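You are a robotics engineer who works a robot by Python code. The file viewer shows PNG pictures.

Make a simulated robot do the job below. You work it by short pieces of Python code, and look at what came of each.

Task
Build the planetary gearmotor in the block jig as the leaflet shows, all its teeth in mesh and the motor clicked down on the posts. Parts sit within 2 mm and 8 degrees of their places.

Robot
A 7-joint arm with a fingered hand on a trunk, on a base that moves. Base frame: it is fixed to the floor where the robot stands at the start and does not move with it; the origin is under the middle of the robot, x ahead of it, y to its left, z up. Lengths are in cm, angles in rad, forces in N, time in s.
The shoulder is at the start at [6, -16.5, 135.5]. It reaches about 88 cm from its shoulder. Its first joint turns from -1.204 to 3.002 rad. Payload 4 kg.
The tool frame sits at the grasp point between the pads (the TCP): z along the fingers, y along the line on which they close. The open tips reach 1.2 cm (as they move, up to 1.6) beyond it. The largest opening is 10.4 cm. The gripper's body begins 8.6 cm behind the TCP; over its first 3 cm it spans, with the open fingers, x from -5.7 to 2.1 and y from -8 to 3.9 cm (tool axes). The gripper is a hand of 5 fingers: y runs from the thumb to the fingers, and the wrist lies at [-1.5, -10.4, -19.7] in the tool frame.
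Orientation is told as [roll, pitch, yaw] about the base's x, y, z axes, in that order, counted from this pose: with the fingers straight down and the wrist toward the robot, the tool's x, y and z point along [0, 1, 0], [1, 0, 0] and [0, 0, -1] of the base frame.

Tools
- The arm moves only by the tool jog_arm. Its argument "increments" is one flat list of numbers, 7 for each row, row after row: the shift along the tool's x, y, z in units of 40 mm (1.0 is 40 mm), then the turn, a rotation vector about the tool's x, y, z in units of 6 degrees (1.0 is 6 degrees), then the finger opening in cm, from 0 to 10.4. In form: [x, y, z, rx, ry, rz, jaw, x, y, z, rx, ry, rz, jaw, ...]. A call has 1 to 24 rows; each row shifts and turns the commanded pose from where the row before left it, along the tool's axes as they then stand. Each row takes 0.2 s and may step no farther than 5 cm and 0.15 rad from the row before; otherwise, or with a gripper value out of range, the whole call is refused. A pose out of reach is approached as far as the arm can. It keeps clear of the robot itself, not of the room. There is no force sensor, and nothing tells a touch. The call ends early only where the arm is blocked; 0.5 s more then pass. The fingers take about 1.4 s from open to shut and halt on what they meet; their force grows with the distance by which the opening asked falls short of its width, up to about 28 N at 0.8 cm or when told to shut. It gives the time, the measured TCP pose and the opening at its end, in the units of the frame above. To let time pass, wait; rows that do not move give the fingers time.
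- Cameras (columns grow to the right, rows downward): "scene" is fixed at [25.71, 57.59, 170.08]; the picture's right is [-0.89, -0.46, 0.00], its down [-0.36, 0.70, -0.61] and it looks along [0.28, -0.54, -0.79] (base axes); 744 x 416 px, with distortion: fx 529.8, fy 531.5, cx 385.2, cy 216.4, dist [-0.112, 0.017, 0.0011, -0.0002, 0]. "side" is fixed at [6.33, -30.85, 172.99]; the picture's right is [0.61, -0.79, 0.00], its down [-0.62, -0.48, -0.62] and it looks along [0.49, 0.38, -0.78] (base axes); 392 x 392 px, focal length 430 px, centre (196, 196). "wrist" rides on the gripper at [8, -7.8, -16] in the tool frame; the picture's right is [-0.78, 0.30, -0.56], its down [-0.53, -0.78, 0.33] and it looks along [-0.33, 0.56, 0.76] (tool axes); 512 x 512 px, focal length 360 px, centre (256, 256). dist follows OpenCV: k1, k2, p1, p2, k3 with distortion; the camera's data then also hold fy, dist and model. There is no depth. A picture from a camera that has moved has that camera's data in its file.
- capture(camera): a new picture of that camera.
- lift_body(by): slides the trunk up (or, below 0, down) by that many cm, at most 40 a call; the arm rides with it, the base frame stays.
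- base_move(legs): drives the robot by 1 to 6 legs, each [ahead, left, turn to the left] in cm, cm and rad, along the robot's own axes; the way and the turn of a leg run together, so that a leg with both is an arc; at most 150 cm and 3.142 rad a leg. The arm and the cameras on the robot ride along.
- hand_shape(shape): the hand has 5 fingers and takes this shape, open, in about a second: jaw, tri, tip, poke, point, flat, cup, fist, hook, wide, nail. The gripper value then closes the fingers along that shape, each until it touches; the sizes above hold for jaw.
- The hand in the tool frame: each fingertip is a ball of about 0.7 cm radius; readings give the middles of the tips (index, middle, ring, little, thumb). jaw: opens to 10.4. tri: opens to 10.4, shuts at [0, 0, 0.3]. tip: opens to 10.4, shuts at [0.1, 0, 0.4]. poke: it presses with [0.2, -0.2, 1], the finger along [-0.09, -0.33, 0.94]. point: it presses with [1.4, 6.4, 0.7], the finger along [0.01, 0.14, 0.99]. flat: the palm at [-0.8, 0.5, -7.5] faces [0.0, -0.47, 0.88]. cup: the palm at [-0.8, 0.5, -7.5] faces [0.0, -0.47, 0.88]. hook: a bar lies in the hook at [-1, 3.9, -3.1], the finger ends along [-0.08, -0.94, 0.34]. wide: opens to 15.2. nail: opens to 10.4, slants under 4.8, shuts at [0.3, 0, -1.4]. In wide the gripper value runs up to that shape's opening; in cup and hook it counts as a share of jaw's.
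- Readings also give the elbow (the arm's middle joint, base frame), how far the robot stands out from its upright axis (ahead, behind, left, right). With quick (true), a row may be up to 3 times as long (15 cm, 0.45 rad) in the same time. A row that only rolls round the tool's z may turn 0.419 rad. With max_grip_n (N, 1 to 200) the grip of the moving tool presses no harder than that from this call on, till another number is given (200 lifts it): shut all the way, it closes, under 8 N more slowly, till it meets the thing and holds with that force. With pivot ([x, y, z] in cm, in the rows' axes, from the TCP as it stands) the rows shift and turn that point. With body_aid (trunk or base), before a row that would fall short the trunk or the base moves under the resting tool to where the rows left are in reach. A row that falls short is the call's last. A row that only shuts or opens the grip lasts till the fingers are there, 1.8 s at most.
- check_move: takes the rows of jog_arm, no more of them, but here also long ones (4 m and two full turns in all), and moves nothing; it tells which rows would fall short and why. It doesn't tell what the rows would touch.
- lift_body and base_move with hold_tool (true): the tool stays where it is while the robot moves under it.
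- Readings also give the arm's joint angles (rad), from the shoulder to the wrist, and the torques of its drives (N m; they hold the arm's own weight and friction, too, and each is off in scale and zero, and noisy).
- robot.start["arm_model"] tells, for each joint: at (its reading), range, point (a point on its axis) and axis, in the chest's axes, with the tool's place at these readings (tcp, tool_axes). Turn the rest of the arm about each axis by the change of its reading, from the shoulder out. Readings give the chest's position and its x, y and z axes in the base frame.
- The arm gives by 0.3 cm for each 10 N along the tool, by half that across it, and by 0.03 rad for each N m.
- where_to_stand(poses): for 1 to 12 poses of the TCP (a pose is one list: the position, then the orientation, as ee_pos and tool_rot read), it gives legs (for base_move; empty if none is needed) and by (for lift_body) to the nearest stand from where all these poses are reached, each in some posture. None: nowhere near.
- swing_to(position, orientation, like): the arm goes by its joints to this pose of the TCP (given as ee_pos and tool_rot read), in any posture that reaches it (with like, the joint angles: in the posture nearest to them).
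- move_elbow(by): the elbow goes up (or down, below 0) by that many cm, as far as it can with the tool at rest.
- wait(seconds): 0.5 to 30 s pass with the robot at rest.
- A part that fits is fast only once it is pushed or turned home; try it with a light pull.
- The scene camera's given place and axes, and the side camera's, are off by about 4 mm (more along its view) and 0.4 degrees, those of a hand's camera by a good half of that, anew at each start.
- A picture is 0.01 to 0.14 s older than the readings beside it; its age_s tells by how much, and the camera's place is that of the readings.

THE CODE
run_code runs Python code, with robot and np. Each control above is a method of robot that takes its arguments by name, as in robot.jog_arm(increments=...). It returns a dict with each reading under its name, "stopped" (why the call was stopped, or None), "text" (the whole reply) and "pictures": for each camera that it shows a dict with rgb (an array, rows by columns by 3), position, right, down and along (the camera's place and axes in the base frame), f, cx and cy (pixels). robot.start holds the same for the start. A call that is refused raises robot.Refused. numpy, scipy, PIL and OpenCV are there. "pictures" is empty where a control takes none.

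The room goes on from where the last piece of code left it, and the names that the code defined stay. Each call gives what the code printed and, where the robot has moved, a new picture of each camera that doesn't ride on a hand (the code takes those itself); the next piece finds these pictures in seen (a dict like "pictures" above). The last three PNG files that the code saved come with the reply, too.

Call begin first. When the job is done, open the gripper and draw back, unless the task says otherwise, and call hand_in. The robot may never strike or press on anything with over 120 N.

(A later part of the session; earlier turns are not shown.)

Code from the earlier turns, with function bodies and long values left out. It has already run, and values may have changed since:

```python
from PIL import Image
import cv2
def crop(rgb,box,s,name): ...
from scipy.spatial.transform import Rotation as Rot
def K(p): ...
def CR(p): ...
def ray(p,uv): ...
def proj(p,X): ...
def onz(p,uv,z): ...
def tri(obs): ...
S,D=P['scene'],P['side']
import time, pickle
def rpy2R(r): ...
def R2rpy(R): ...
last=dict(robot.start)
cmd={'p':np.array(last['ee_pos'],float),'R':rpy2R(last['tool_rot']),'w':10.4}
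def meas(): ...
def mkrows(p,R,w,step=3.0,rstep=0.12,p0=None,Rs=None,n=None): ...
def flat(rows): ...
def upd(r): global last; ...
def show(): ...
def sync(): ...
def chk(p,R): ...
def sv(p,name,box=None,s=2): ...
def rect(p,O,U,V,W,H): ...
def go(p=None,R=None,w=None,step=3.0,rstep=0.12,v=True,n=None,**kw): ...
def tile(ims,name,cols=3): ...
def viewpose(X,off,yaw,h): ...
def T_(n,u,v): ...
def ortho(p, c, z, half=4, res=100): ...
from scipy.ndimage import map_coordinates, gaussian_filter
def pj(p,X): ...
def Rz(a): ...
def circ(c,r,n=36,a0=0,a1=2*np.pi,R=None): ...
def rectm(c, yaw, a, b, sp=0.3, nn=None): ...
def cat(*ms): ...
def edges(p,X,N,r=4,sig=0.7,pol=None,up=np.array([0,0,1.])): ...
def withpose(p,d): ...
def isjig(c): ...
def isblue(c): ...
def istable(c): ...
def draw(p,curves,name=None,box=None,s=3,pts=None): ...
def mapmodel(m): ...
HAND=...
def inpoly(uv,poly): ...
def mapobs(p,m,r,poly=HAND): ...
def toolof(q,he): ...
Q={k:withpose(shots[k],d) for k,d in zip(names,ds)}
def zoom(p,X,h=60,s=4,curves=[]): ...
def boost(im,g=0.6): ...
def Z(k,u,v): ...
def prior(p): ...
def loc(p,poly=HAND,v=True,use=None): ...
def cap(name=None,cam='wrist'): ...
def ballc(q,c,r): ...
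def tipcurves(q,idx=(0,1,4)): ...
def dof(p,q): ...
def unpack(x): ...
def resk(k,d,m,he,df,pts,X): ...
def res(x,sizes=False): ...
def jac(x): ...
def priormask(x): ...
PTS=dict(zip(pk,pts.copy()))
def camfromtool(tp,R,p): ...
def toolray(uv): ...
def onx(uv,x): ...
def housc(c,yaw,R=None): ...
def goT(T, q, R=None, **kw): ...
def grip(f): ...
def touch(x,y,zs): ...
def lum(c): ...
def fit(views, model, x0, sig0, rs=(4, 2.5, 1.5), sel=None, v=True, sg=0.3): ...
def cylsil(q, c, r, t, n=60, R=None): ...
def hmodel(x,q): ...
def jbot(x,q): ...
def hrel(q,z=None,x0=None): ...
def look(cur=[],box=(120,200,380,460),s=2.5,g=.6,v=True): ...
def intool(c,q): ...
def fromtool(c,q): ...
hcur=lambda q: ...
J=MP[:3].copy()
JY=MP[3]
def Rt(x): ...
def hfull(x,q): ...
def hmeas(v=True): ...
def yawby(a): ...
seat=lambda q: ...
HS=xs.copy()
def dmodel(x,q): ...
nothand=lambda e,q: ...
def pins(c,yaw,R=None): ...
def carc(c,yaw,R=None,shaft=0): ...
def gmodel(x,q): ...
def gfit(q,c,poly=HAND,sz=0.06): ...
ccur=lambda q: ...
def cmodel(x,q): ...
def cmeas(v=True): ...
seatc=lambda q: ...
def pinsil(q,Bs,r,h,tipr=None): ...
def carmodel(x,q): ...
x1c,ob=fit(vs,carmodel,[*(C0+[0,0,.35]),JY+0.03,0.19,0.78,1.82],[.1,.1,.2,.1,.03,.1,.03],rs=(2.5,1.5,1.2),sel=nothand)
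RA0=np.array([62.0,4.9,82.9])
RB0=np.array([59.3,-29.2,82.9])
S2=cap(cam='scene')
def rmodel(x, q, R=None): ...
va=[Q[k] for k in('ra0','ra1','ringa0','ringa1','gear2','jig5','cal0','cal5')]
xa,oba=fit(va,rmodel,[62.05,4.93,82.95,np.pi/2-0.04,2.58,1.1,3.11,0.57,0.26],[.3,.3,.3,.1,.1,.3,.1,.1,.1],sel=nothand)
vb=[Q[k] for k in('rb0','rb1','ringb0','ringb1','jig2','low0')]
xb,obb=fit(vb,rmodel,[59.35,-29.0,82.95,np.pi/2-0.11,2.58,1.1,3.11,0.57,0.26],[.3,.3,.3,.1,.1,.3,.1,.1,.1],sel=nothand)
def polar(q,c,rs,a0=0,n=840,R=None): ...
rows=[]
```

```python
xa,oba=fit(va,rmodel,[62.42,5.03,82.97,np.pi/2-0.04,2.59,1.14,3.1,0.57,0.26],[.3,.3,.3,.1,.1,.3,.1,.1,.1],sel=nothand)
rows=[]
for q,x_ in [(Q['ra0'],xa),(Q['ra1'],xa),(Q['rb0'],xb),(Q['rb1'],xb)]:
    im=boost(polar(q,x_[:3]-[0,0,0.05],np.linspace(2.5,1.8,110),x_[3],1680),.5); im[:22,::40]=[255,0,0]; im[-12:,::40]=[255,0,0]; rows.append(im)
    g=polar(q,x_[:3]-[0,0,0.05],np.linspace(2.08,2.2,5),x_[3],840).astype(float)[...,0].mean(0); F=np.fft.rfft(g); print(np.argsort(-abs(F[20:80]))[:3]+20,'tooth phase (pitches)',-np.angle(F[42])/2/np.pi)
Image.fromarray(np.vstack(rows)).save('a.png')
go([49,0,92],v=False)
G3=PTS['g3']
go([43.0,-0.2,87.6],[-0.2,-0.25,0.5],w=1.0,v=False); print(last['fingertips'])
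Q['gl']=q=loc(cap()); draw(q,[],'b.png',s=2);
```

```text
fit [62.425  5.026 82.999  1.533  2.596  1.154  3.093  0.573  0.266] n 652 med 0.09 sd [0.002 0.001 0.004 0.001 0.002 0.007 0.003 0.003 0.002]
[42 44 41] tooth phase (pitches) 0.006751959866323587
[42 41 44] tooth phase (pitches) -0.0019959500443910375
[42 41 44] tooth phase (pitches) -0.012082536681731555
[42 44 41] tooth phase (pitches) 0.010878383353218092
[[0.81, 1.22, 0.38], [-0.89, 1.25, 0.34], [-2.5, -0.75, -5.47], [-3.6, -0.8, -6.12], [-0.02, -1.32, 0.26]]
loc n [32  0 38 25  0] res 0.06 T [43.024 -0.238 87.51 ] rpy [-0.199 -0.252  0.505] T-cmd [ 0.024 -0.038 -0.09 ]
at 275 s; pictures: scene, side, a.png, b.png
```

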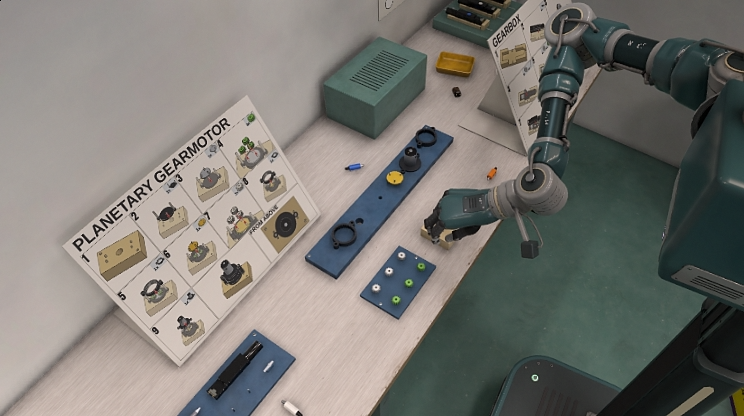

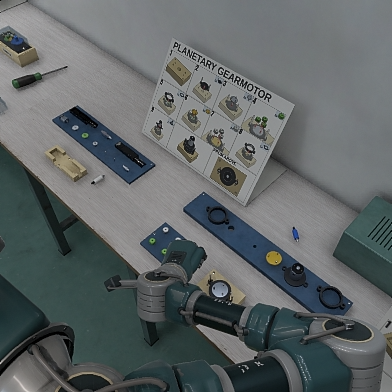

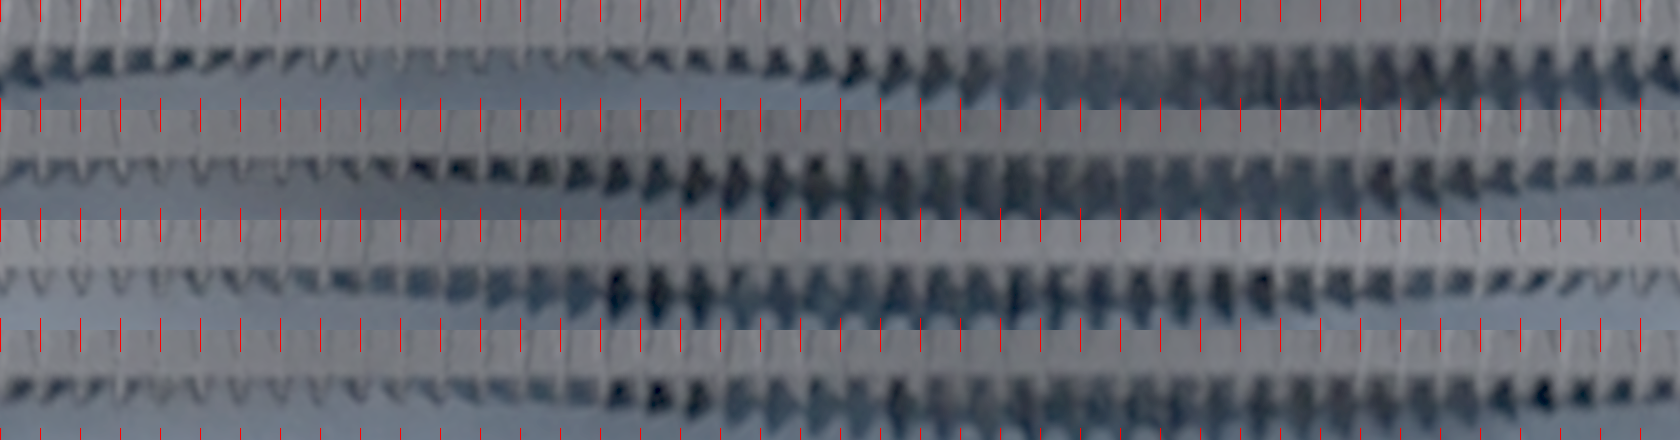

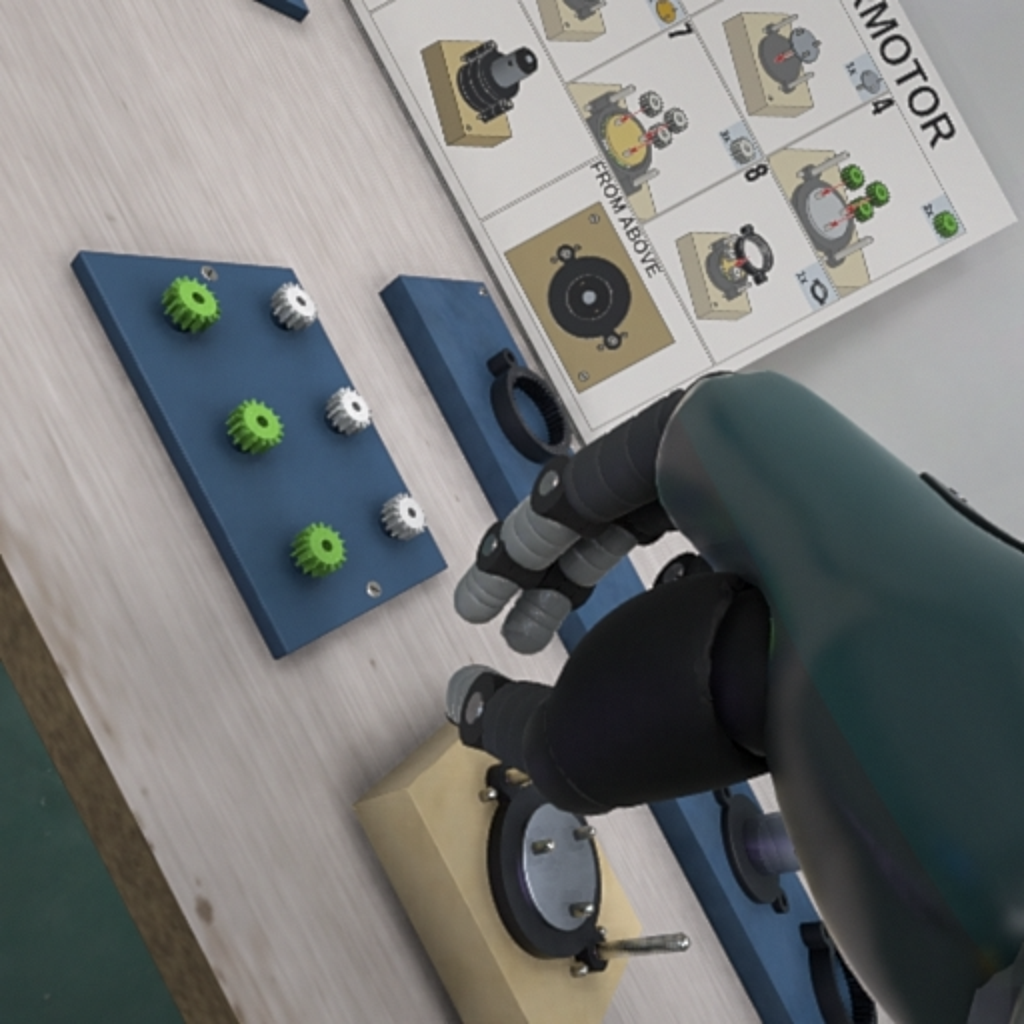

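```python
go([45,4,90],[0,0,JY],v=False)
def gearcurve(c,ph,R=None,n=15):
    R=np.eye(3) if R is None else R; P_=[]
    for k in range(n):
        a=ph+k*2*np.pi/n
        for r,dz in((0.85,-0.1),(0.76,-0.05),(0.67,0)): P_.append([r*np.cos(a),r*np.sin(a),dz])
    return np.array(P_)@R.T+c
def holemodel(x,q):
    X,N=circ(x[:3],x[3],20); return X,N,np.ones(3)/1.7,np.ones(20,bool)
def phase(q,c,R=None,far=0.1,poly=None,ch=None,rs=(0.70,0.74,0.78),bad=None):
    R=np.eye(3) if R is None else R; n=360; a=np.arange(n)*2*np.pi/n; e=np.stack([np.cos(a),np.sin(a),0*a],1)@R.T
    v=q['position']-c; v-=R[:,2]*(v@R[:,2]); v/=np.linalg.norm(v)
    w=np.clip((far-e@v)*2.5,0,1); g=0
    for r in rs:
        X=c+r*e-0.05*R[:,2]; uv=pj(q,X); col=np.stack([map_coordinates(q['rgb'][...,k].astype('f4'),[uv[:,1],uv[:,0]],order=1) for k in range(3)],1)
        g=g+(col@(np.array(ch) if ch is not None else np.array([0,1,-0.7])))
        if poly is not None: w=w*~inpoly(uv,poly)
    from scipy.ndimage import uniform_filter1d
    g=g-uniform_filter1d(g,24,mode='wrap'); w=uniform_filter1d(w,12,mode='wrap')*(w>0)
    F=(w*g*np.exp(1j*15*a)).sum()/max(w.sum(),1e-6); return np.angle(F)/15,abs(F)
GP={}
for g in['g1','g2','g3','w1','w2','w3']:
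    vs=[Q[k] for k in('gear0','gear1','gear2','gl','jig3','cal6')]
    x,ob=fit(vs,holemodel,[*PTS[g],0.21],[.2,.2,.2,.05],rs=(2,1.5),sel=nothand); GP[g]=x
    print(g,[np.round(np.degrees(phase(q,x[:3],ch=None if g[0]=='g' else [1,0,0],poly=HAND)[0]),1) for q in vs[:4]])
ims=[]
for g in('g2','w2'):
    c=GP[g][:3]; ph=phase(Q['gear2'],c,ch=None if g[0]=='g' else [1,0,0])[0]
    for k in('gl','cal6','gear2'):
        ims.append(boost(zoom(Q[k],c-[0,0,.4],25,10,[gearcurve(c,ph),gearcurve(c-[0,0,.5],ph)[::3],gearcurve(c-[0,0,.7],ph)[::3]]),.8))
tile(ims,'a.png')
```

```text
fit [46.197 13.451 82.324  0.199] n 100 med 0.14 sd [0.005 0.004 0.007 0.003]
g1 [np.float64(11.3), np.float64(11.6), np.float64(9.9), np.float64(-11.4)]
fit [45.678  8.987 82.33   0.197] n 120 med 0.12 sd [0.004 0.003 0.006 0.002]
g2 [np.float64(0.3), np.float64(0.6), np.float64(-1.3), np.float64(0.5)]
fit [45.162  4.521 82.331  0.195] n 120 med 0.09 sd [0.004 0.003 0.006 0.002]
g3 [np.float64(-10.1), np.float64(-10.4), np.float64(-12.0), np.float64(-10.4)]
fit [50.762 12.931 82.328  0.195] n 120 med 0.08 sd [0.005 0.004 0.006 0.002]
w1 [np.float64(11.1), np.float64(11.5), np.float64(11.7), np.float64(-10.0)]
fit [50.248  8.465 82.326  0.192] n 120 med 0.08 sd [0.005 0.003 0.006 0.002]
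w2 [np.float64(0.4), np.float64(0.5), np.float64(0.1), np.float64(3.0)]
fit [49.728  3.997 82.329  0.191] n 120 med 0.07 sd [0.005 0.003 0.006 0.002]
w3 [np.float64(-10.6), np.float64(-10.0), np.float64(-11.0), np.float64(-9.3)]
at 277 s; pictures: scene, side, a.png
```

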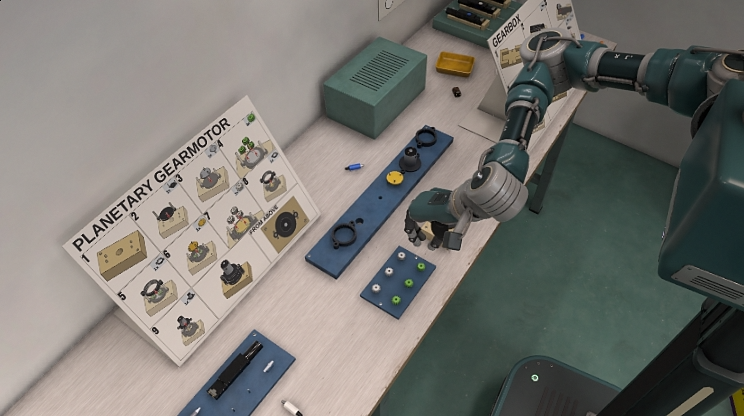

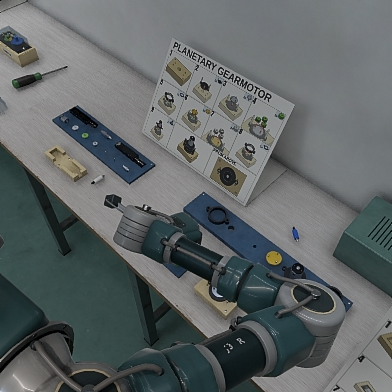

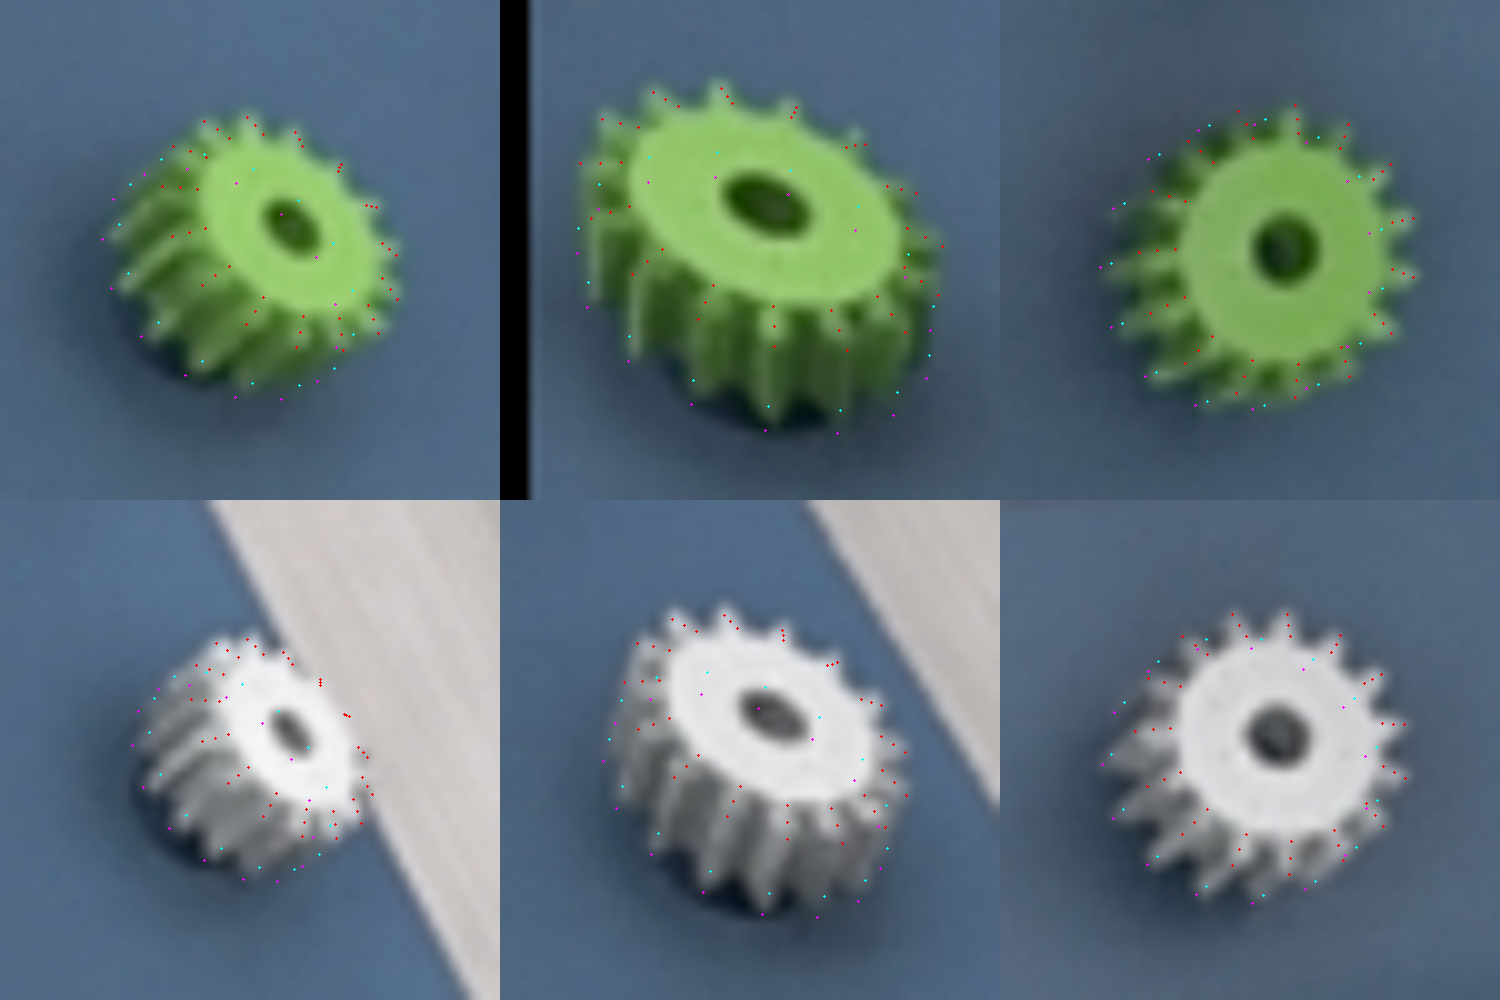

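```python
GH=0.8
PH0={'g1':11.4,'g2':0.4,'g3':-10.3,'w1':11.4,'w2':0.4,'w3':-10.4}
def wrap(a,p): return (a+p/2)%p-p/2
def phwant(theta,alpha=None):
    alpha=HS[3] if alpha is None else alpha
    return wrap(np.degrees(-1.8*theta+2.8*alpha)-12,24)
def tipmask(w):
    # region of the picture that the hand hides at about this opening (tip shape)
    return HAND
HANDT=np.array([(228,300),(235,270),(285,200),(335,180),(390,178),(512,255),(512,512),(410,512),(380,410),(295,450),(212,425),(214,352),(228,338),(250,338),(272,346),(284,322),(280,300),(255,316),(238,316)],np.int32)
def gearc(c,ph,R=None):
    R=np.eye(3) if R is None else R
    return np.vstack([gearcurve(c,ph,R),circ(c,0.2,14,R=R)[0],gearcurve(c-0.63*R[:,2],ph,R)[::3]])
def holefit(q,c,R=None,sz=0.01,sxy=0.2,rs=(3,2,1.5)):
    R=np.eye(3) if R is None else R
    m=lambda x,q:(*circ(x[:3],x[3],20,R=R),np.ones(3)/1.7,np.ones(20,bool))
    x,ob=fit([q],m,[*c,0.195],[sxy,sxy,sz,0.01],rs=rs,v=False); return x[:3],len(ob[0][0])
def chan(g): return None if g[0]=='g' else [1,0,0]
GB=(195,270,295,370)
def approach_gear(g,psi,depth=-0.2):
    global gt,gRt
    c=GP[g][:3]; R=rpy2R([0,0,psi]); tgt=np.array([0,0.0,depth])
    go(c+[0.1,0.05,6.5],R,w=2.9,v=False); go(c+[0.1,0.05,1.9],step=1.5,v=False)
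    q=loc(cap(),poly=HANDT,v=False); goT(c-R@tgt+[0,0,0.08],q,R,step=0.6,v=False)
    for it in range(7):
        q=loc(cap(),poly=HANDT,v=False); x,n=holefit(q,c); e=intool(x,q)-tgt; print('err',e,'seen',x-c,n,R2rpy(q['R']))
        if abs(e[2])<0.05 and abs(e[0])<0.04 and abs(e[1])<0.08: break
        go(cmd['p']+0.75*q['R']@e,v=False)
    gt=intool(x,q); gRt=q['R'].T@Rz(np.radians(PH0[g])); return q
gcur=lambda q: gearc(fromtool(gt,q),0,q['R']@gRt)
upd(robot.hand_shape(shape='tip'))
th=x1c[3]; want=phwant(th); psi_place=-1.0; psi_pick=psi_place-wrap(want-PH0['g1'],24); print(want,psi_pick)
q=approach_gear('g1',np.radians(psi_pick))
draw(q,[gcur(q)]+tipcurves(q,(0,4)),'a.png',box=GB,s=8);
```

```text
9.252683002018102 1.147316997981898
err [ 0.038 -0.06   0.048] seen [-0.004  0.051  0.   ] 20 [0.    0.003 0.02 ]
at 282 s; pictures: scene, side, a.png
```

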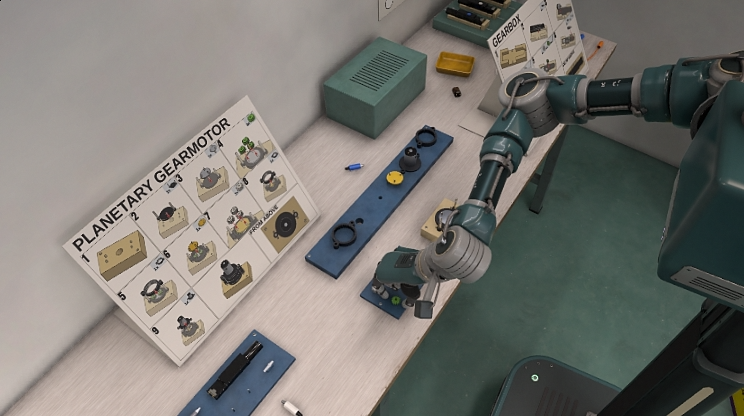

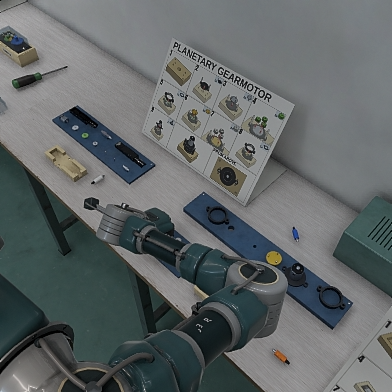

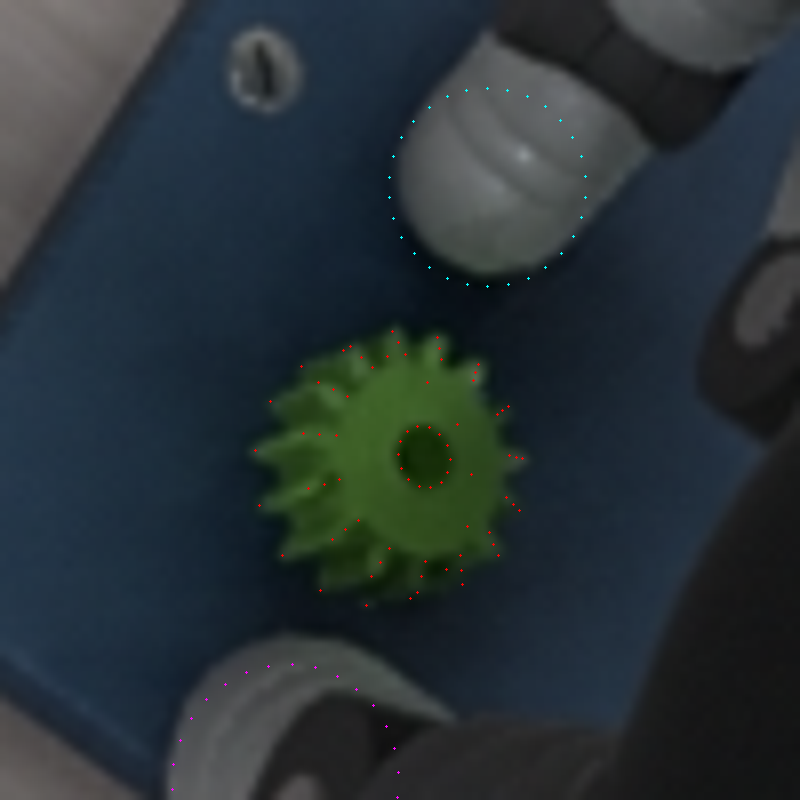

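```python
ims=[]
go(w=2.0,v=False,max_grip_n=4); q=look([gcur],GB,6,.7,v=False); print(last['width'])
grip(4); q=look([gcur],GB,6,.7)
go(cmd['p']+[0,0,0.6],step=0.2,v=False); q=look([gcur],GB,6,.7); print(last['width'])
go(cmd['p']+[0,0,1.5],step=0.5,v=False); q=look([gcur],GB,6,.7); print(last['width'],last['fingertips'])
tile(ims,'a.png',2)
```

```text
2.02
grip 4 w 1.29 [[0.08, 1.16, 0.45], [-0.79, -0.24, -5.19], [-2.55, -0.7, -6.02], [-3.6, -0.64, -6.61], [0.08, -1.5, 0.24]] None
loc n [ 0  0 10 13  0] res 0.06 T [46.234 13.462 82.189] rpy [0.    0.002 0.02 ] T-cmd [-0.089  0.032 -0.131]
loc n [ 0  0 10 13  0] res 0.06 T [46.237 13.446 82.767] rpy [0.    0.002 0.02 ] T-cmd [-0.086  0.016 -0.153]
1.25
loc n [ 0  0  9 11  0] res 0.04 T [46.201 13.467 84.349] rpy [0.001 0.002 0.019] T-cmd [-0.122  0.037 -0.071]
1.19 [[0.08, 1.16, 0.45], [-0.74, -0.22, -5.59], [-2.54, -0.58, -6.29], [-3.57, -0.61, -6.79], [0.11, -1.45, 0.29]]
at 286 s; pictures: scene, side, a.png
```

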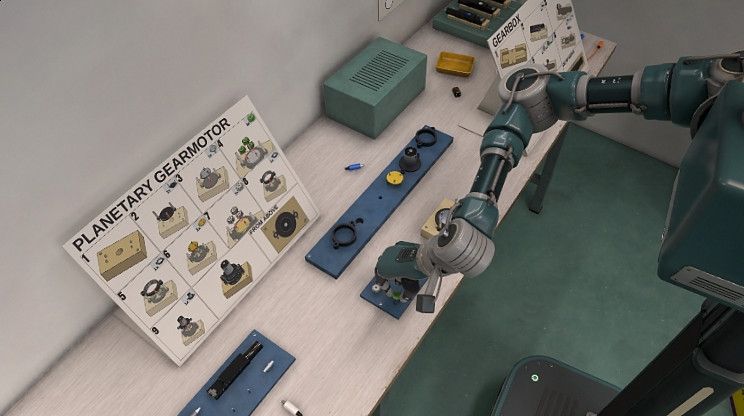

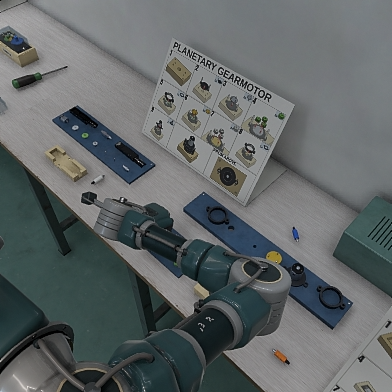

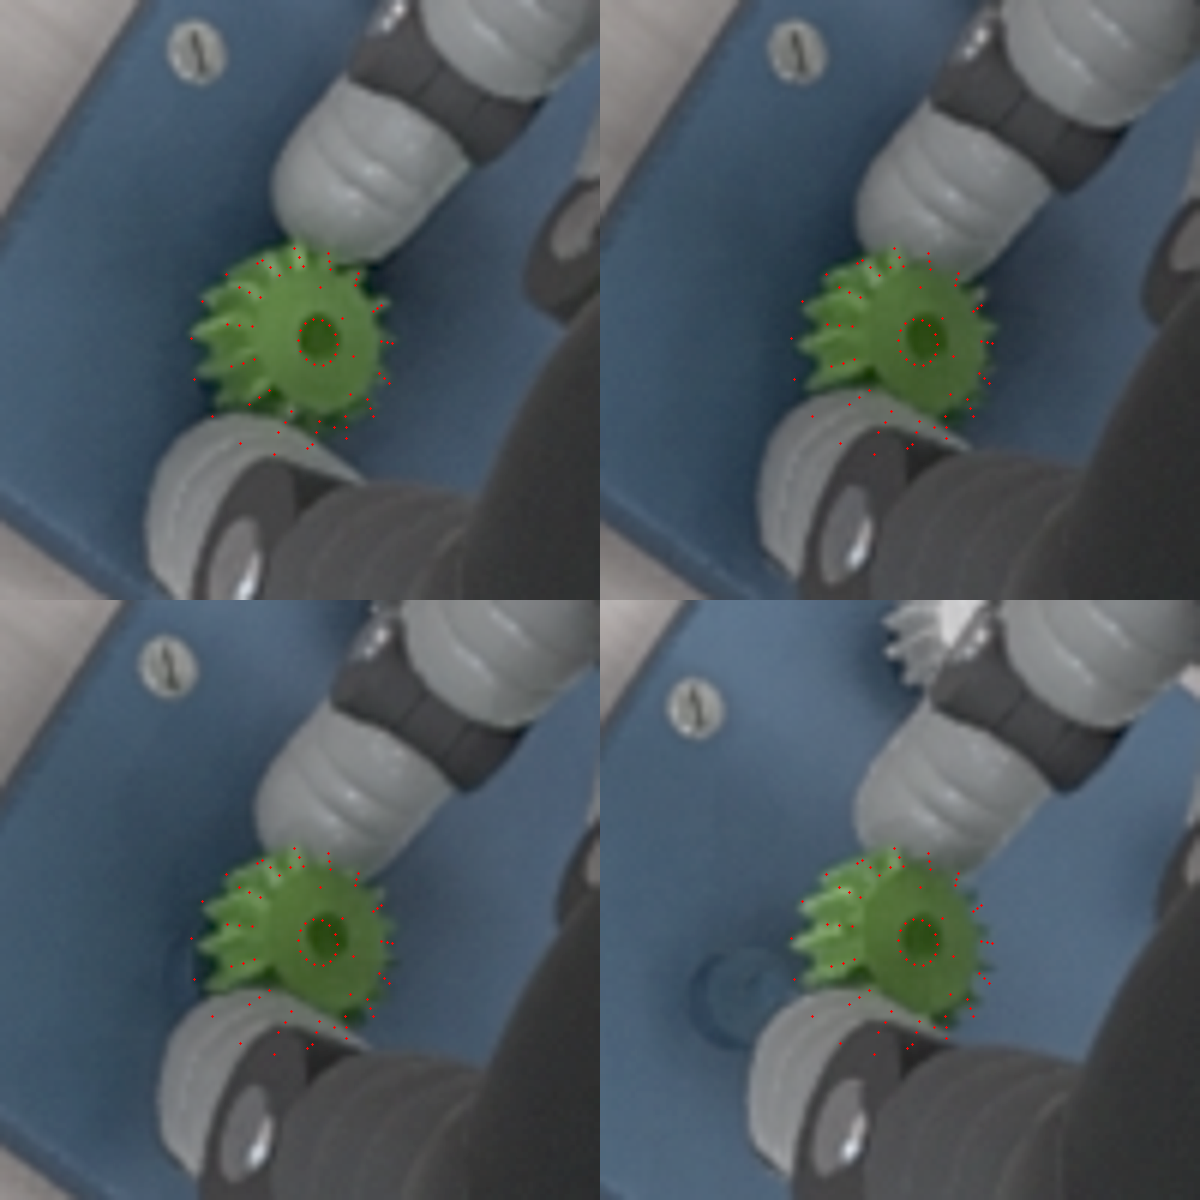

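```python
def gearmesh(n=15,rr=0.625,rt=0.85,h=0.8,wr=0.078,wt=0.028,ch=0.08,rh=0.205):
    F=[]  # (verts, normal, kind)
    for k in range(n):
        Rk=Rz(k*2*np.pi/n); b=np.sqrt(rr*rr-wr*wr)
        P_=lambda *v: np.array(v,float)@Rk.T
        for s in(1,-1):
            nn=np.array([wr-wt,s*(rt-b),0]); F.append((P_([b,s*wr,0],[rt,s*wt,-ch],[rt,s*wt,-h+ch],[b,s*wr,-h]),Rk@nn/np.linalg.norm(nn),1))
        F.append((P_([rt,wt,-ch],[rt,-wt,-ch],[rt,-wt,-h+ch],[rt,wt,-h+ch]),Rk@[1,0,0],2))
        F.append((P_([b,wr,0],[b,-wr,0],[rt,-wt,-ch],[rt,wt,-ch]),Rk@np.array([ch,0,rt-b])/np.hypot(ch,rt-b),3))
        R2=Rz((k+1)*2*np.pi/n); a=Rk@[b,wr,0]; c=R2@[b,-wr,0]; d=np.array([0,0,-h])
        F.append((np.array([a,c,c+d,a+d]),Rz((k+.5)*2*np.pi/n)@[1,0,0],4))
    top=np.array([Rz(k*2*np.pi/n)@[np.sqrt(rr*rr-wr*wr),s*wr,0] for k in range(n) for s in(-1,1)])
    return dict(V=np.array([f[0] for f in F]),N=np.array([f[1] for f in F]),K=np.array([f[2] for f in F]),top=top,hole=circ([0,0,0],rh,24)[0])
GM=gearmesh()
SS=6
def grender(q,c,R,box,M=None):
    M=M or GM; W,Hh=box[2]-box[0],box[3]-box[1]
    V=M['V']@R.T+c; N=M['N']@R.T; ctr=V.mean(1); vis=((q['position']-ctr)*N).sum(1)>0
    lab=np.zeros((Hh*SS,W*SS),'u1'); tf=lambda X:np.round(((pj(q,X)-box[:2]+.5)*SS-.5)*16).astype(np.int32)
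    uv=tf(V.reshape(-1,3)).reshape(-1,4,2); vh=q['position']-c; vh=vh-R[:,2]*(vh@R[:,2])
    key=(ctr-c)@vh/np.linalg.norm(vh)+np.where(M['K']==3,10,0)
    for i in np.argsort(key):
        if vis[i]: cv2.fillConvexPoly(lab,uv[i],int(i+3),8,4)
    cv2.fillConvexPoly(lab,tf(M['top']@R.T+c),1,8,4); cv2.fillConvexPoly(lab,tf(M['hole']@R.T+c),2,8,4)
    n=len(V); T=np.zeros((n+3,12),'f4'); T[1:,0]=1; T[1,1]=1; T[2,2]=1; Kk=M['K']
    for j,kk in enumerate((2,3,4)): T[3:,3+j]=Kk==kk
    T[3:,6]=N[:,0]*(Kk!=3); T[3:,7]=N[:,1]*(Kk!=3); T[3:,8]=N[:,0]*(Kk==3); T[3:,9]=N[:,1]*(Kk==3)
    pos=(ctr-c); T[3:,10]=pos[:,0]; T[3:,11]=pos[:,1]
    I=cv2.resize(T[lab],(W,Hh),interpolation=cv2.INTER_AREA) if False else T[lab].reshape(Hh,SS,W,SS,12).mean((1,3))
    return gaussian_filter(I,(0.6,0.6,0))
THUMB=np.array([(214,372),(216,350),(223,338),(233,333),(246,334),(258,342),(275,345),(300,345),(300,380)],np.int32)
def gearfit(q,c,R,sig=(.1,.1,.03,.15,.15,.15),occ=THUMB,iters=3,v=True,M=None,half=27):
    u,vv=pj(q,c-0.4*R[:,2])[0]; box=np.array([int(u)-half,int(vv)-half,int(u)+half,int(vv)+half])
    img=np.ascontiguousarray(q['rgb'][box[1]:box[3],box[0]:box[2]]); sig=np.array(sig,float)
    om=np.zeros(img.shape[:2],'u1')
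    for o in ([] if occ is None else occ if isinstance(occ,list) else [occ]): cv2.fillPoly(om,[(o-box[:2]).astype(np.int32)],1)
    pose=lambda x:(c+x[:3],Rot.from_rotvec([x[3],x[4],0]).as_matrix()@R@Rz(x[5]))
    x=np.zeros(6)
    for it in range(iters):
        I=grender(q,*pose(x),box,M); hull=cv2.dilate((I[...,0]>0.05).astype('u1'),np.ones((3,3),'u1'),iterations=2 if it==0 else 1)
        bg=cv2.inpaint(img,np.maximum(hull,om),3,cv2.INPAINT_TELEA).astype('f4'); mk=(cv2.dilate(hull,np.ones((3,3),'u1'))>0)&(om==0)
        Y=img[mk].astype('f4'); Bg=bg[mk]
        def f(x,full=False):
            A=grender(q,*pose(x),box,M)[mk]; Yr=Y-(1-A[:,:1])*Bg; co=np.linalg.solve(A.T@A+1e-2*np.eye(12),A.T@Yr); r=Yr-A@co
            if full:
                out=img.copy(); out[mk]=np.clip(Y-r,0,255); return out
            return np.r_[r.ravel()/25,x/sig]
        for k in range(3):
            r0=f(x); st=np.array([.012,.012,.012,.03,.03,.02]); Jm=np.stack([(f(x+st[j]*np.eye(6)[j])-f(x-st[j]*np.eye(6)[j]))/(2*st[j]) for j in range(6)],1)
            dx=-np.linalg.lstsq(Jm,r0,rcond=None)[0]
            cs=[(f(x+a*dx)**2).sum() for a in(0,0.5,1,2)]; x=x+(0,0.5,1,2)[int(np.argmin(cs))]*dx
    c1,R1=pose(x); ph=np.degrees(np.arctan2(R1[1,0]-R1[0,1],R1[0,0]+R1[1,1]))
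    if v: print('gear dx',x,'axis',R1[:2,2],'phase %.1f'%wrap(ph,24),'rms %.1f'%(25*np.sqrt(np.mean(f(x)[:-6]**2))))
    big=lambda a:boost(cv2.resize(a,None,fx=7,fy=7,interpolation=cv2.INTER_CUBIC),.7)
    return c1,R1,np.hstack([big(img),big(f(x,True))]),np.mean(f(x)[:-6]**2)
t0=time.time()
outs=[]
for k in('gear0','gl'):
    c1,R1,im,_=gearfit(Q[k],GP['g2'][:3],Rz(0.),occ=None); outs.append(im)
c1,R1,im,_=gearfit(q,fromtool(gt,q),q['R']@gRt); outs.append(im); print(time.time()-t0,intool(c1,q))
tile(outs,'a.png',2)
```

```text
gear dx [-0.003  0.004 -0.013  0.027 -0.004  0.011] axis [-0.004 -0.027] phase 0.6 rms 8.1
gear dx [-0.    -0.006 -0.025 -0.005 -0.005 -0.001] axis [-0.005  0.005] phase -0.1 rms 8.8
gear dx [ 0.072 -0.051 -0.007  0.114  0.027  0.126] axis [ 0.027 -0.114] phase -5.4 rms 7.3
2.828303337097168 [-0.014  0.011 -0.145]
at 286 s; pictures: a.png
```

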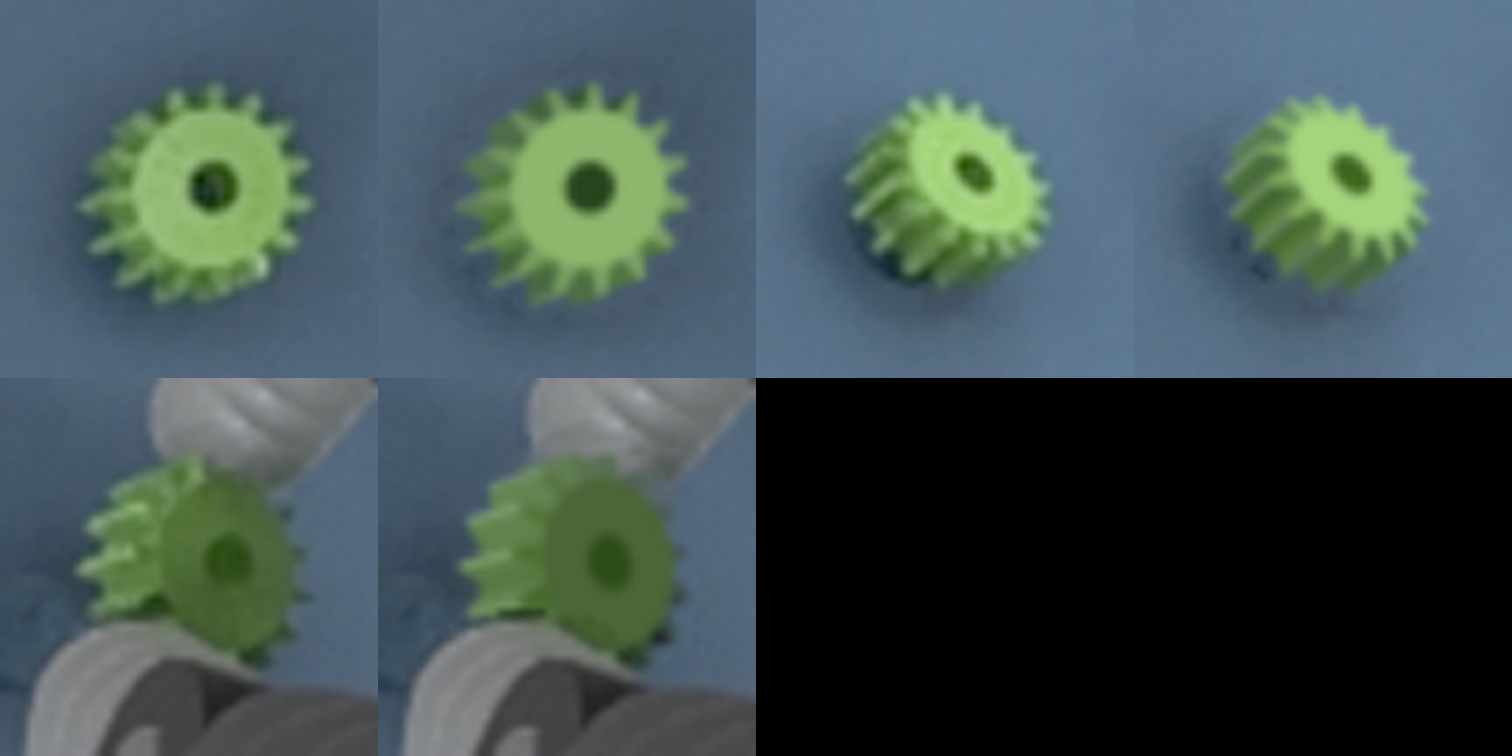

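```python
gt=intool(c1,q); gRt=q['R'].T@R1
def gmeas(v=True,iters=2):
    global gt,gRt
    q=loc(cap(),poly=HANDT,v=False); c0=fromtool(gt,q)
    c1,R1,im,rms=gearfit(q,c0,q['R']@gRt,sig=(.06,.06,.012,.08,.08,.08),iters=iters,v=False)
    gt=intool(c1,q); gRt=q['R'].T@R1; q['im']=im; q['gc']=c1; q['gR']=R1; q['bot']=c1-GH*R1[:,2]
    q['ph']=wrap(np.degrees(np.arctan2(R1[1,0]-R1[0,1],R1[0,0]+R1[1,1])),24)
    if v: print('bot-pin',q['bot']-PIN,'axis',R1[:2,2],'ph %.1f'%q['ph'],'gt',gt,'T-cmd',q['T']-q['cp'],'w',last['width'],'rms %.0f'%(25*rms**.5))
    return q
def gorient(q,want,psi):
    # tool orientation that stands the gear upright at the wanted phase, with yaw nearest to psi
    best=None
    for k in range(-15,15):
        Rw=Rz(np.radians(want+24*k))@gRt.T; d=abs(wrap(R2rpy(Rw)[2]-np.radians(psi),2*np.pi))
        if best is None or d<best[0]: best=(d,Rw)
    return best[1]
def hover_gear(want,psi,h=1.15):
    global q
    Rw=gorient(q,want,psi); print('rpy deg',np.degrees(R2rpy(Rw)))
    go([cmd['p'][0],cmd['p'][1],89.3],step=1.5,v=False)
    T=PIN+[0,0,GH+h]-Rw@gt; off=np.array([-0.1,-0.03,-0.1])
    go([T[0]-off[0],T[1]-off[1],89.3],Rw,step=2,rstep=0.08,v=False); go(T-off+[0,0,1.3],step=0.8,v=False)
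    q=gmeas(iters=3); Rw=gorient(q,want,psi); print('rpy deg',np.degrees(R2rpy(Rw)))
    goT(PIN+[0,0,GH+h]-Rw@gt,q,Rw,step=0.5,v=False); q=gmeas()
    for it in range(6):
        e=PIN+[0,0,h]-q['bot']
        if np.linalg.norm(e[:2])<0.045: break
        go(cmd['p']+0.75*e,v=False); q=gmeas()
def showg(cc,ang,name='a.png'):
    tile([boost(draw(q,[gearc(q['gc'],0,q['gR']),carc(cc,ang)],box=(170,250,310,390),s=5.4),.7),q['im']],name,2)
CC=x1c[:3].copy(); CA=x1c[3]
PIN=pins(CC,CA)[0]
hover_gear(phwant(CA),-5); showg(CC,CA)
```

```text
rpy deg [-6.524 -1.268 -8.146]
bot-pin [ 0.015 -0.118  2.44 ] axis [-0.     0.004] ph 9.1 gt [-0.024  0.034 -0.11 ] T-cmd [-0.106 -0.127 -0.077] w 1.17 rms 11
rpy deg [-6.239 -1.28  -7.795]
bot-pin [0.069 0.08  1.101] axis [0.003 0.02 ] ph 9.3 gt [-0.024  0.03  -0.1  ] T-cmd [-0.031 -0.032 -0.117] w 1.17 rms 9
bot-pin [0.013 0.043 1.156] axis [0.003 0.019] ph 9.3 gt [-0.024  0.03  -0.1  ] T-cmd [-0.035 -0.008 -0.099] w 1.17 rms 9
bot-pin [0.008 0.04  1.17 ] axis [0.003 0.019] ph 9.3 gt [-0.024  0.03  -0.1  ] T-cmd [-0.031  0.02  -0.08 ] w 1.17 rms 9
at 293 s; pictures: scene, side, a.png
```

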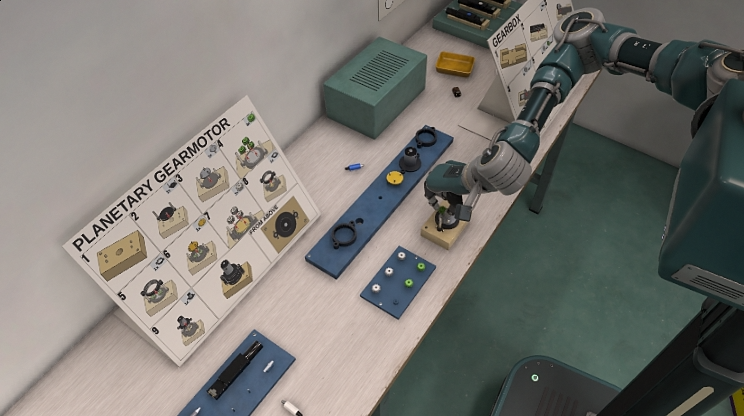

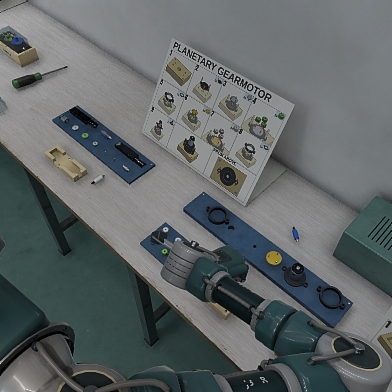

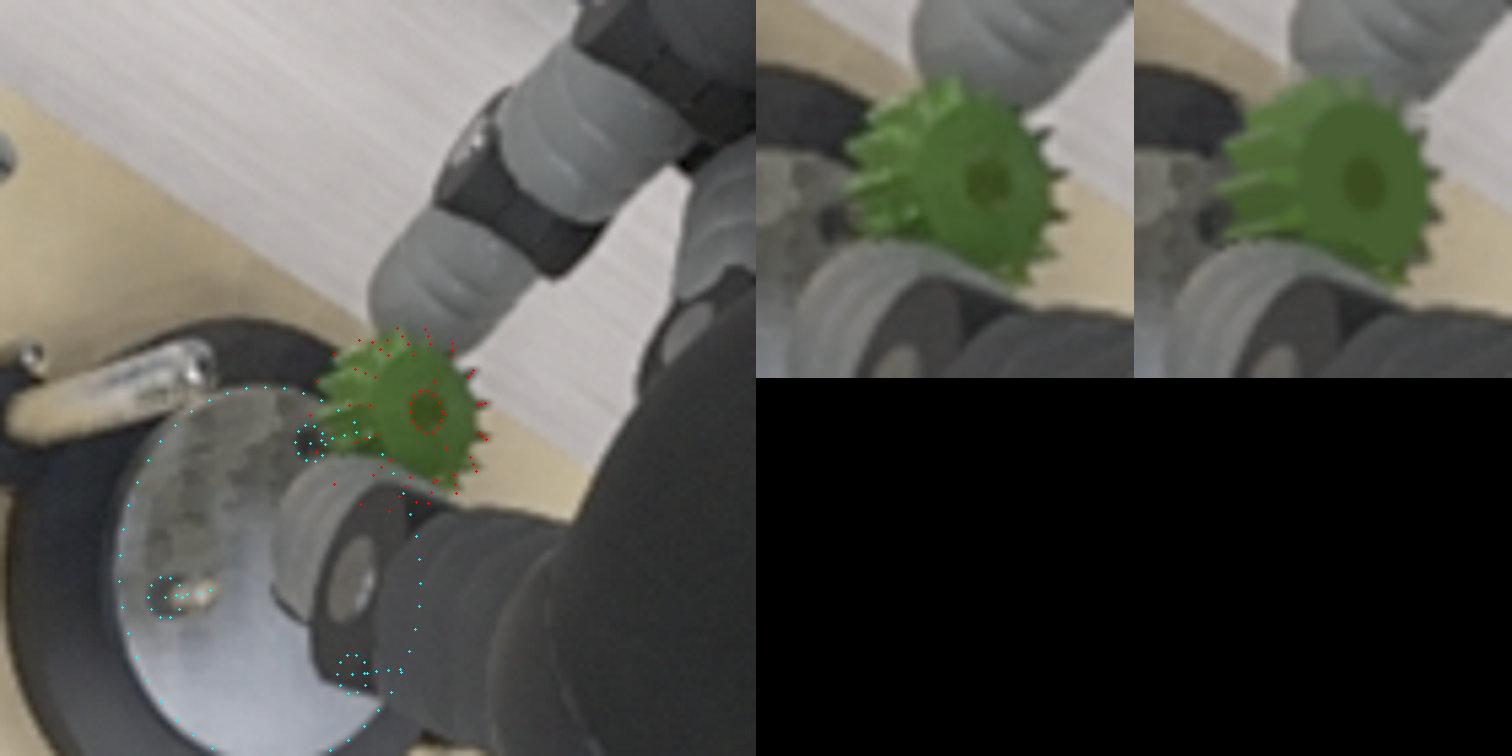

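```python
def lower_gear(zc):
    global q
    for k in range(8):
        dz=max(zc+1.01+0.03-q['T'][2],-0.2)
        if dz>-0.05: break
        e=PIN-q['bot']; e[:2]*=0.5 if e[2]<-0.75 else 0.3; e[2]=dz
        g0=gt.copy(); go(cmd['p']+e,v=False); q=gmeas()
        if (q['T']-q['cp'])[2]>0.06 or np.linalg.norm(gt-g0)>0.1 or np.linalg.norm(q['gR'][:2,2])>0.13: print('resistance'); return False
    return True
print(lower_gear(CC[2])); showg(CC,CA)
```

```text
bot-pin [-0.026 -0.056  0.9  ] axis [0.013 0.081] ph 8.1 gt [ 0.003  0.028 -0.099] T-cmd [-0.053 -0.032 -0.149] w 1.17 rms 9
bot-pin [-0.007 -0.056  0.703] axis [-0.006  0.035] ph 8.1 gt [-0.016  0.046 -0.089] T-cmd [-0.078 -0.075 -0.136] w 1.17 rms 8
bot-pin [-0.002  0.014  0.546] axis [-0.016  0.038] ph 8.2 gt [-0.014  0.042 -0.09 ] T-cmd [-0.081 -0.021 -0.094] w 1.17 rms 7
bot-pin [ 0.128 -0.017  0.331] axis [-0.039  0.035] ph 7.7 gt [-0.021  0.059 -0.092] T-cmd [ 0.015 -0.042 -0.113] w 1.17 rms 8
True
at 295 s; pictures: scene, side, a.png
```

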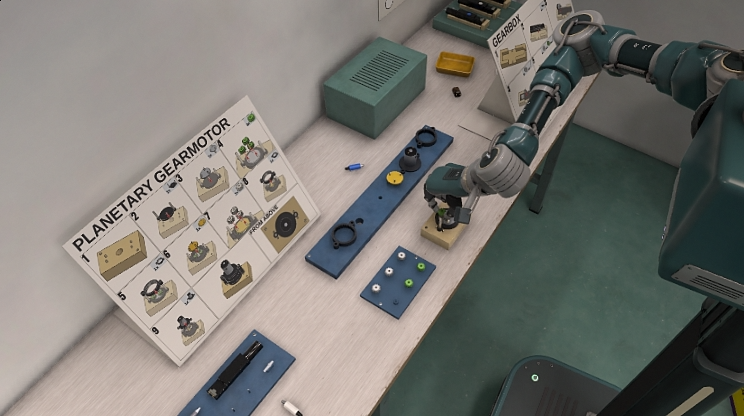

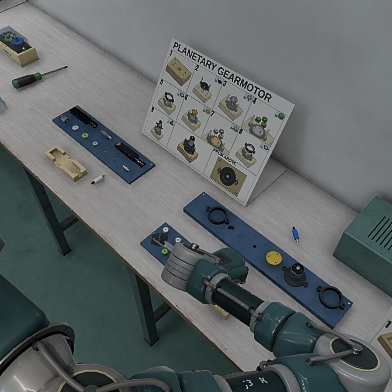

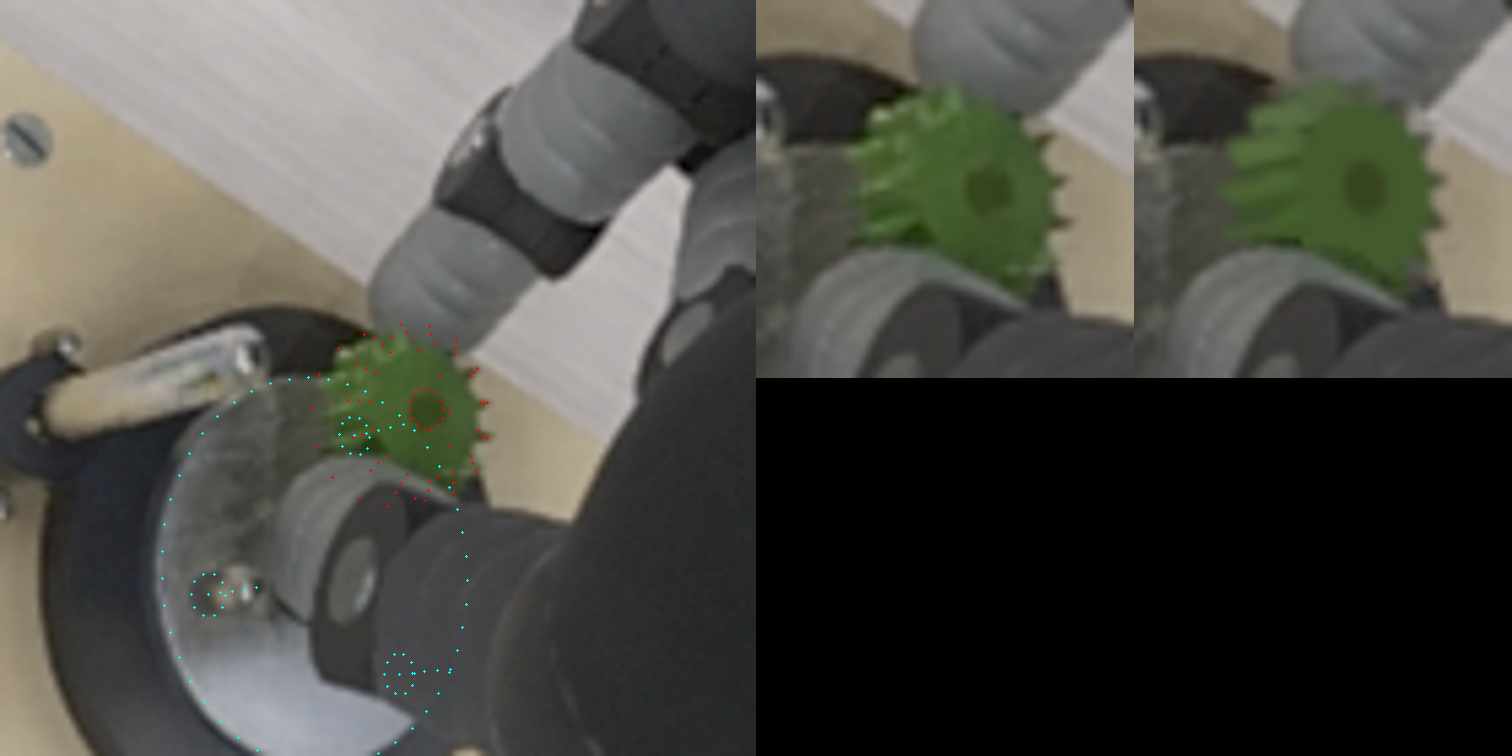

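```python
def inspect(views=((0,(4,-2)),(-0.8,(4,-2))),h=5.0,tag='v'):
    out=[]
    for yaw,off in views:
        p,R=viewpose([J[0],J[1],83.7],off,yaw,h); go(p,R,v=False); out.append(loc(cap(),v=False))
    return out
def release_gear():
    global q
    go(w=1.75,v=False); go(w=2.15,v=False); q=loc(cap(),poly=HANDT,v=False); a=boost(draw(q,[],box=(170,250,310,390),s=3.6),.7)
    go(cmd['p']+[0,0,1.2],step=0.3,v=False); go([cmd['p'][0],cmd['p'][1],89.0],step=1,v=False); return a
go(cmd['p']+[-0.07,0,0.0],v=False); q=gmeas()
a=release_gear()
vs=inspect()
def carfit(vs,cc,ca,skip=()):
    def m(x,q):
        X,N,pol,val,U=carmodel(np.r_[x,0.192,0.825,1.829],q); val=val.copy()
        for k in skip: val[18*k:18*k+18]=False
        for k in skip:
            pc=pins(x[:3],x[3])[k]; uv=pj(q,X)
            for dz in(0,0.8): val&=np.linalg.norm(uv-pj(q,pc+[0,0,dz]),axis=1)>q['f']*0.95/np.linalg.norm(pc-q['position'])*1.2
        return X,N,pol,val,U
    x,ob=fit(vs,m,[*cc,ca],[.1,.1,.05,.15],rs=(3,1.5,1.2),sel=nothand); return x
xx=carfit(vs,CC,CA,skip=(0,)); CC=xx[:3]; CA=xx[3]; print('want',phwant(CA))
ims=[a]
for q in vs:
    c1,R1,im,_=gearfit(q,pins(CC,CA)[0]+[0,0,GH],Rz(np.radians(8)),sig=(.1,.1,.1,.05,.05,.2),occ=None)
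    ims.append(boost(zoom(q,CC,50,5,[carc(CC,CA),gearc(c1,0,R1)]),.7))
tile(ims,'a.png',3)
```

```text
bot-pin [ 0.321 -0.232 -0.265] axis [0.012 0.09 ] ph 8.7 gt [-0.021  0.092 -0.09 ] T-cmd [ 0.288 -0.208 -0.712] w 1.18 rms 7
fit [44.932 -8.033 83.751 -0.007] n 135 med 0.14 sd [0.003 0.004 0.016 0.003]
want 7.822923766123523
gear dx [-0.168  0.061  0.404  0.014  0.004 -0.02 ] axis [ 0.004 -0.014] phase 6.8 rms 18.8
gear dx [-0.038  0.056  0.134  0.067 -0.022  0.06 ] axis [-0.022 -0.066] phase 11.5 rms 20.7
at 302 s; pictures: scene, side, a.png
```

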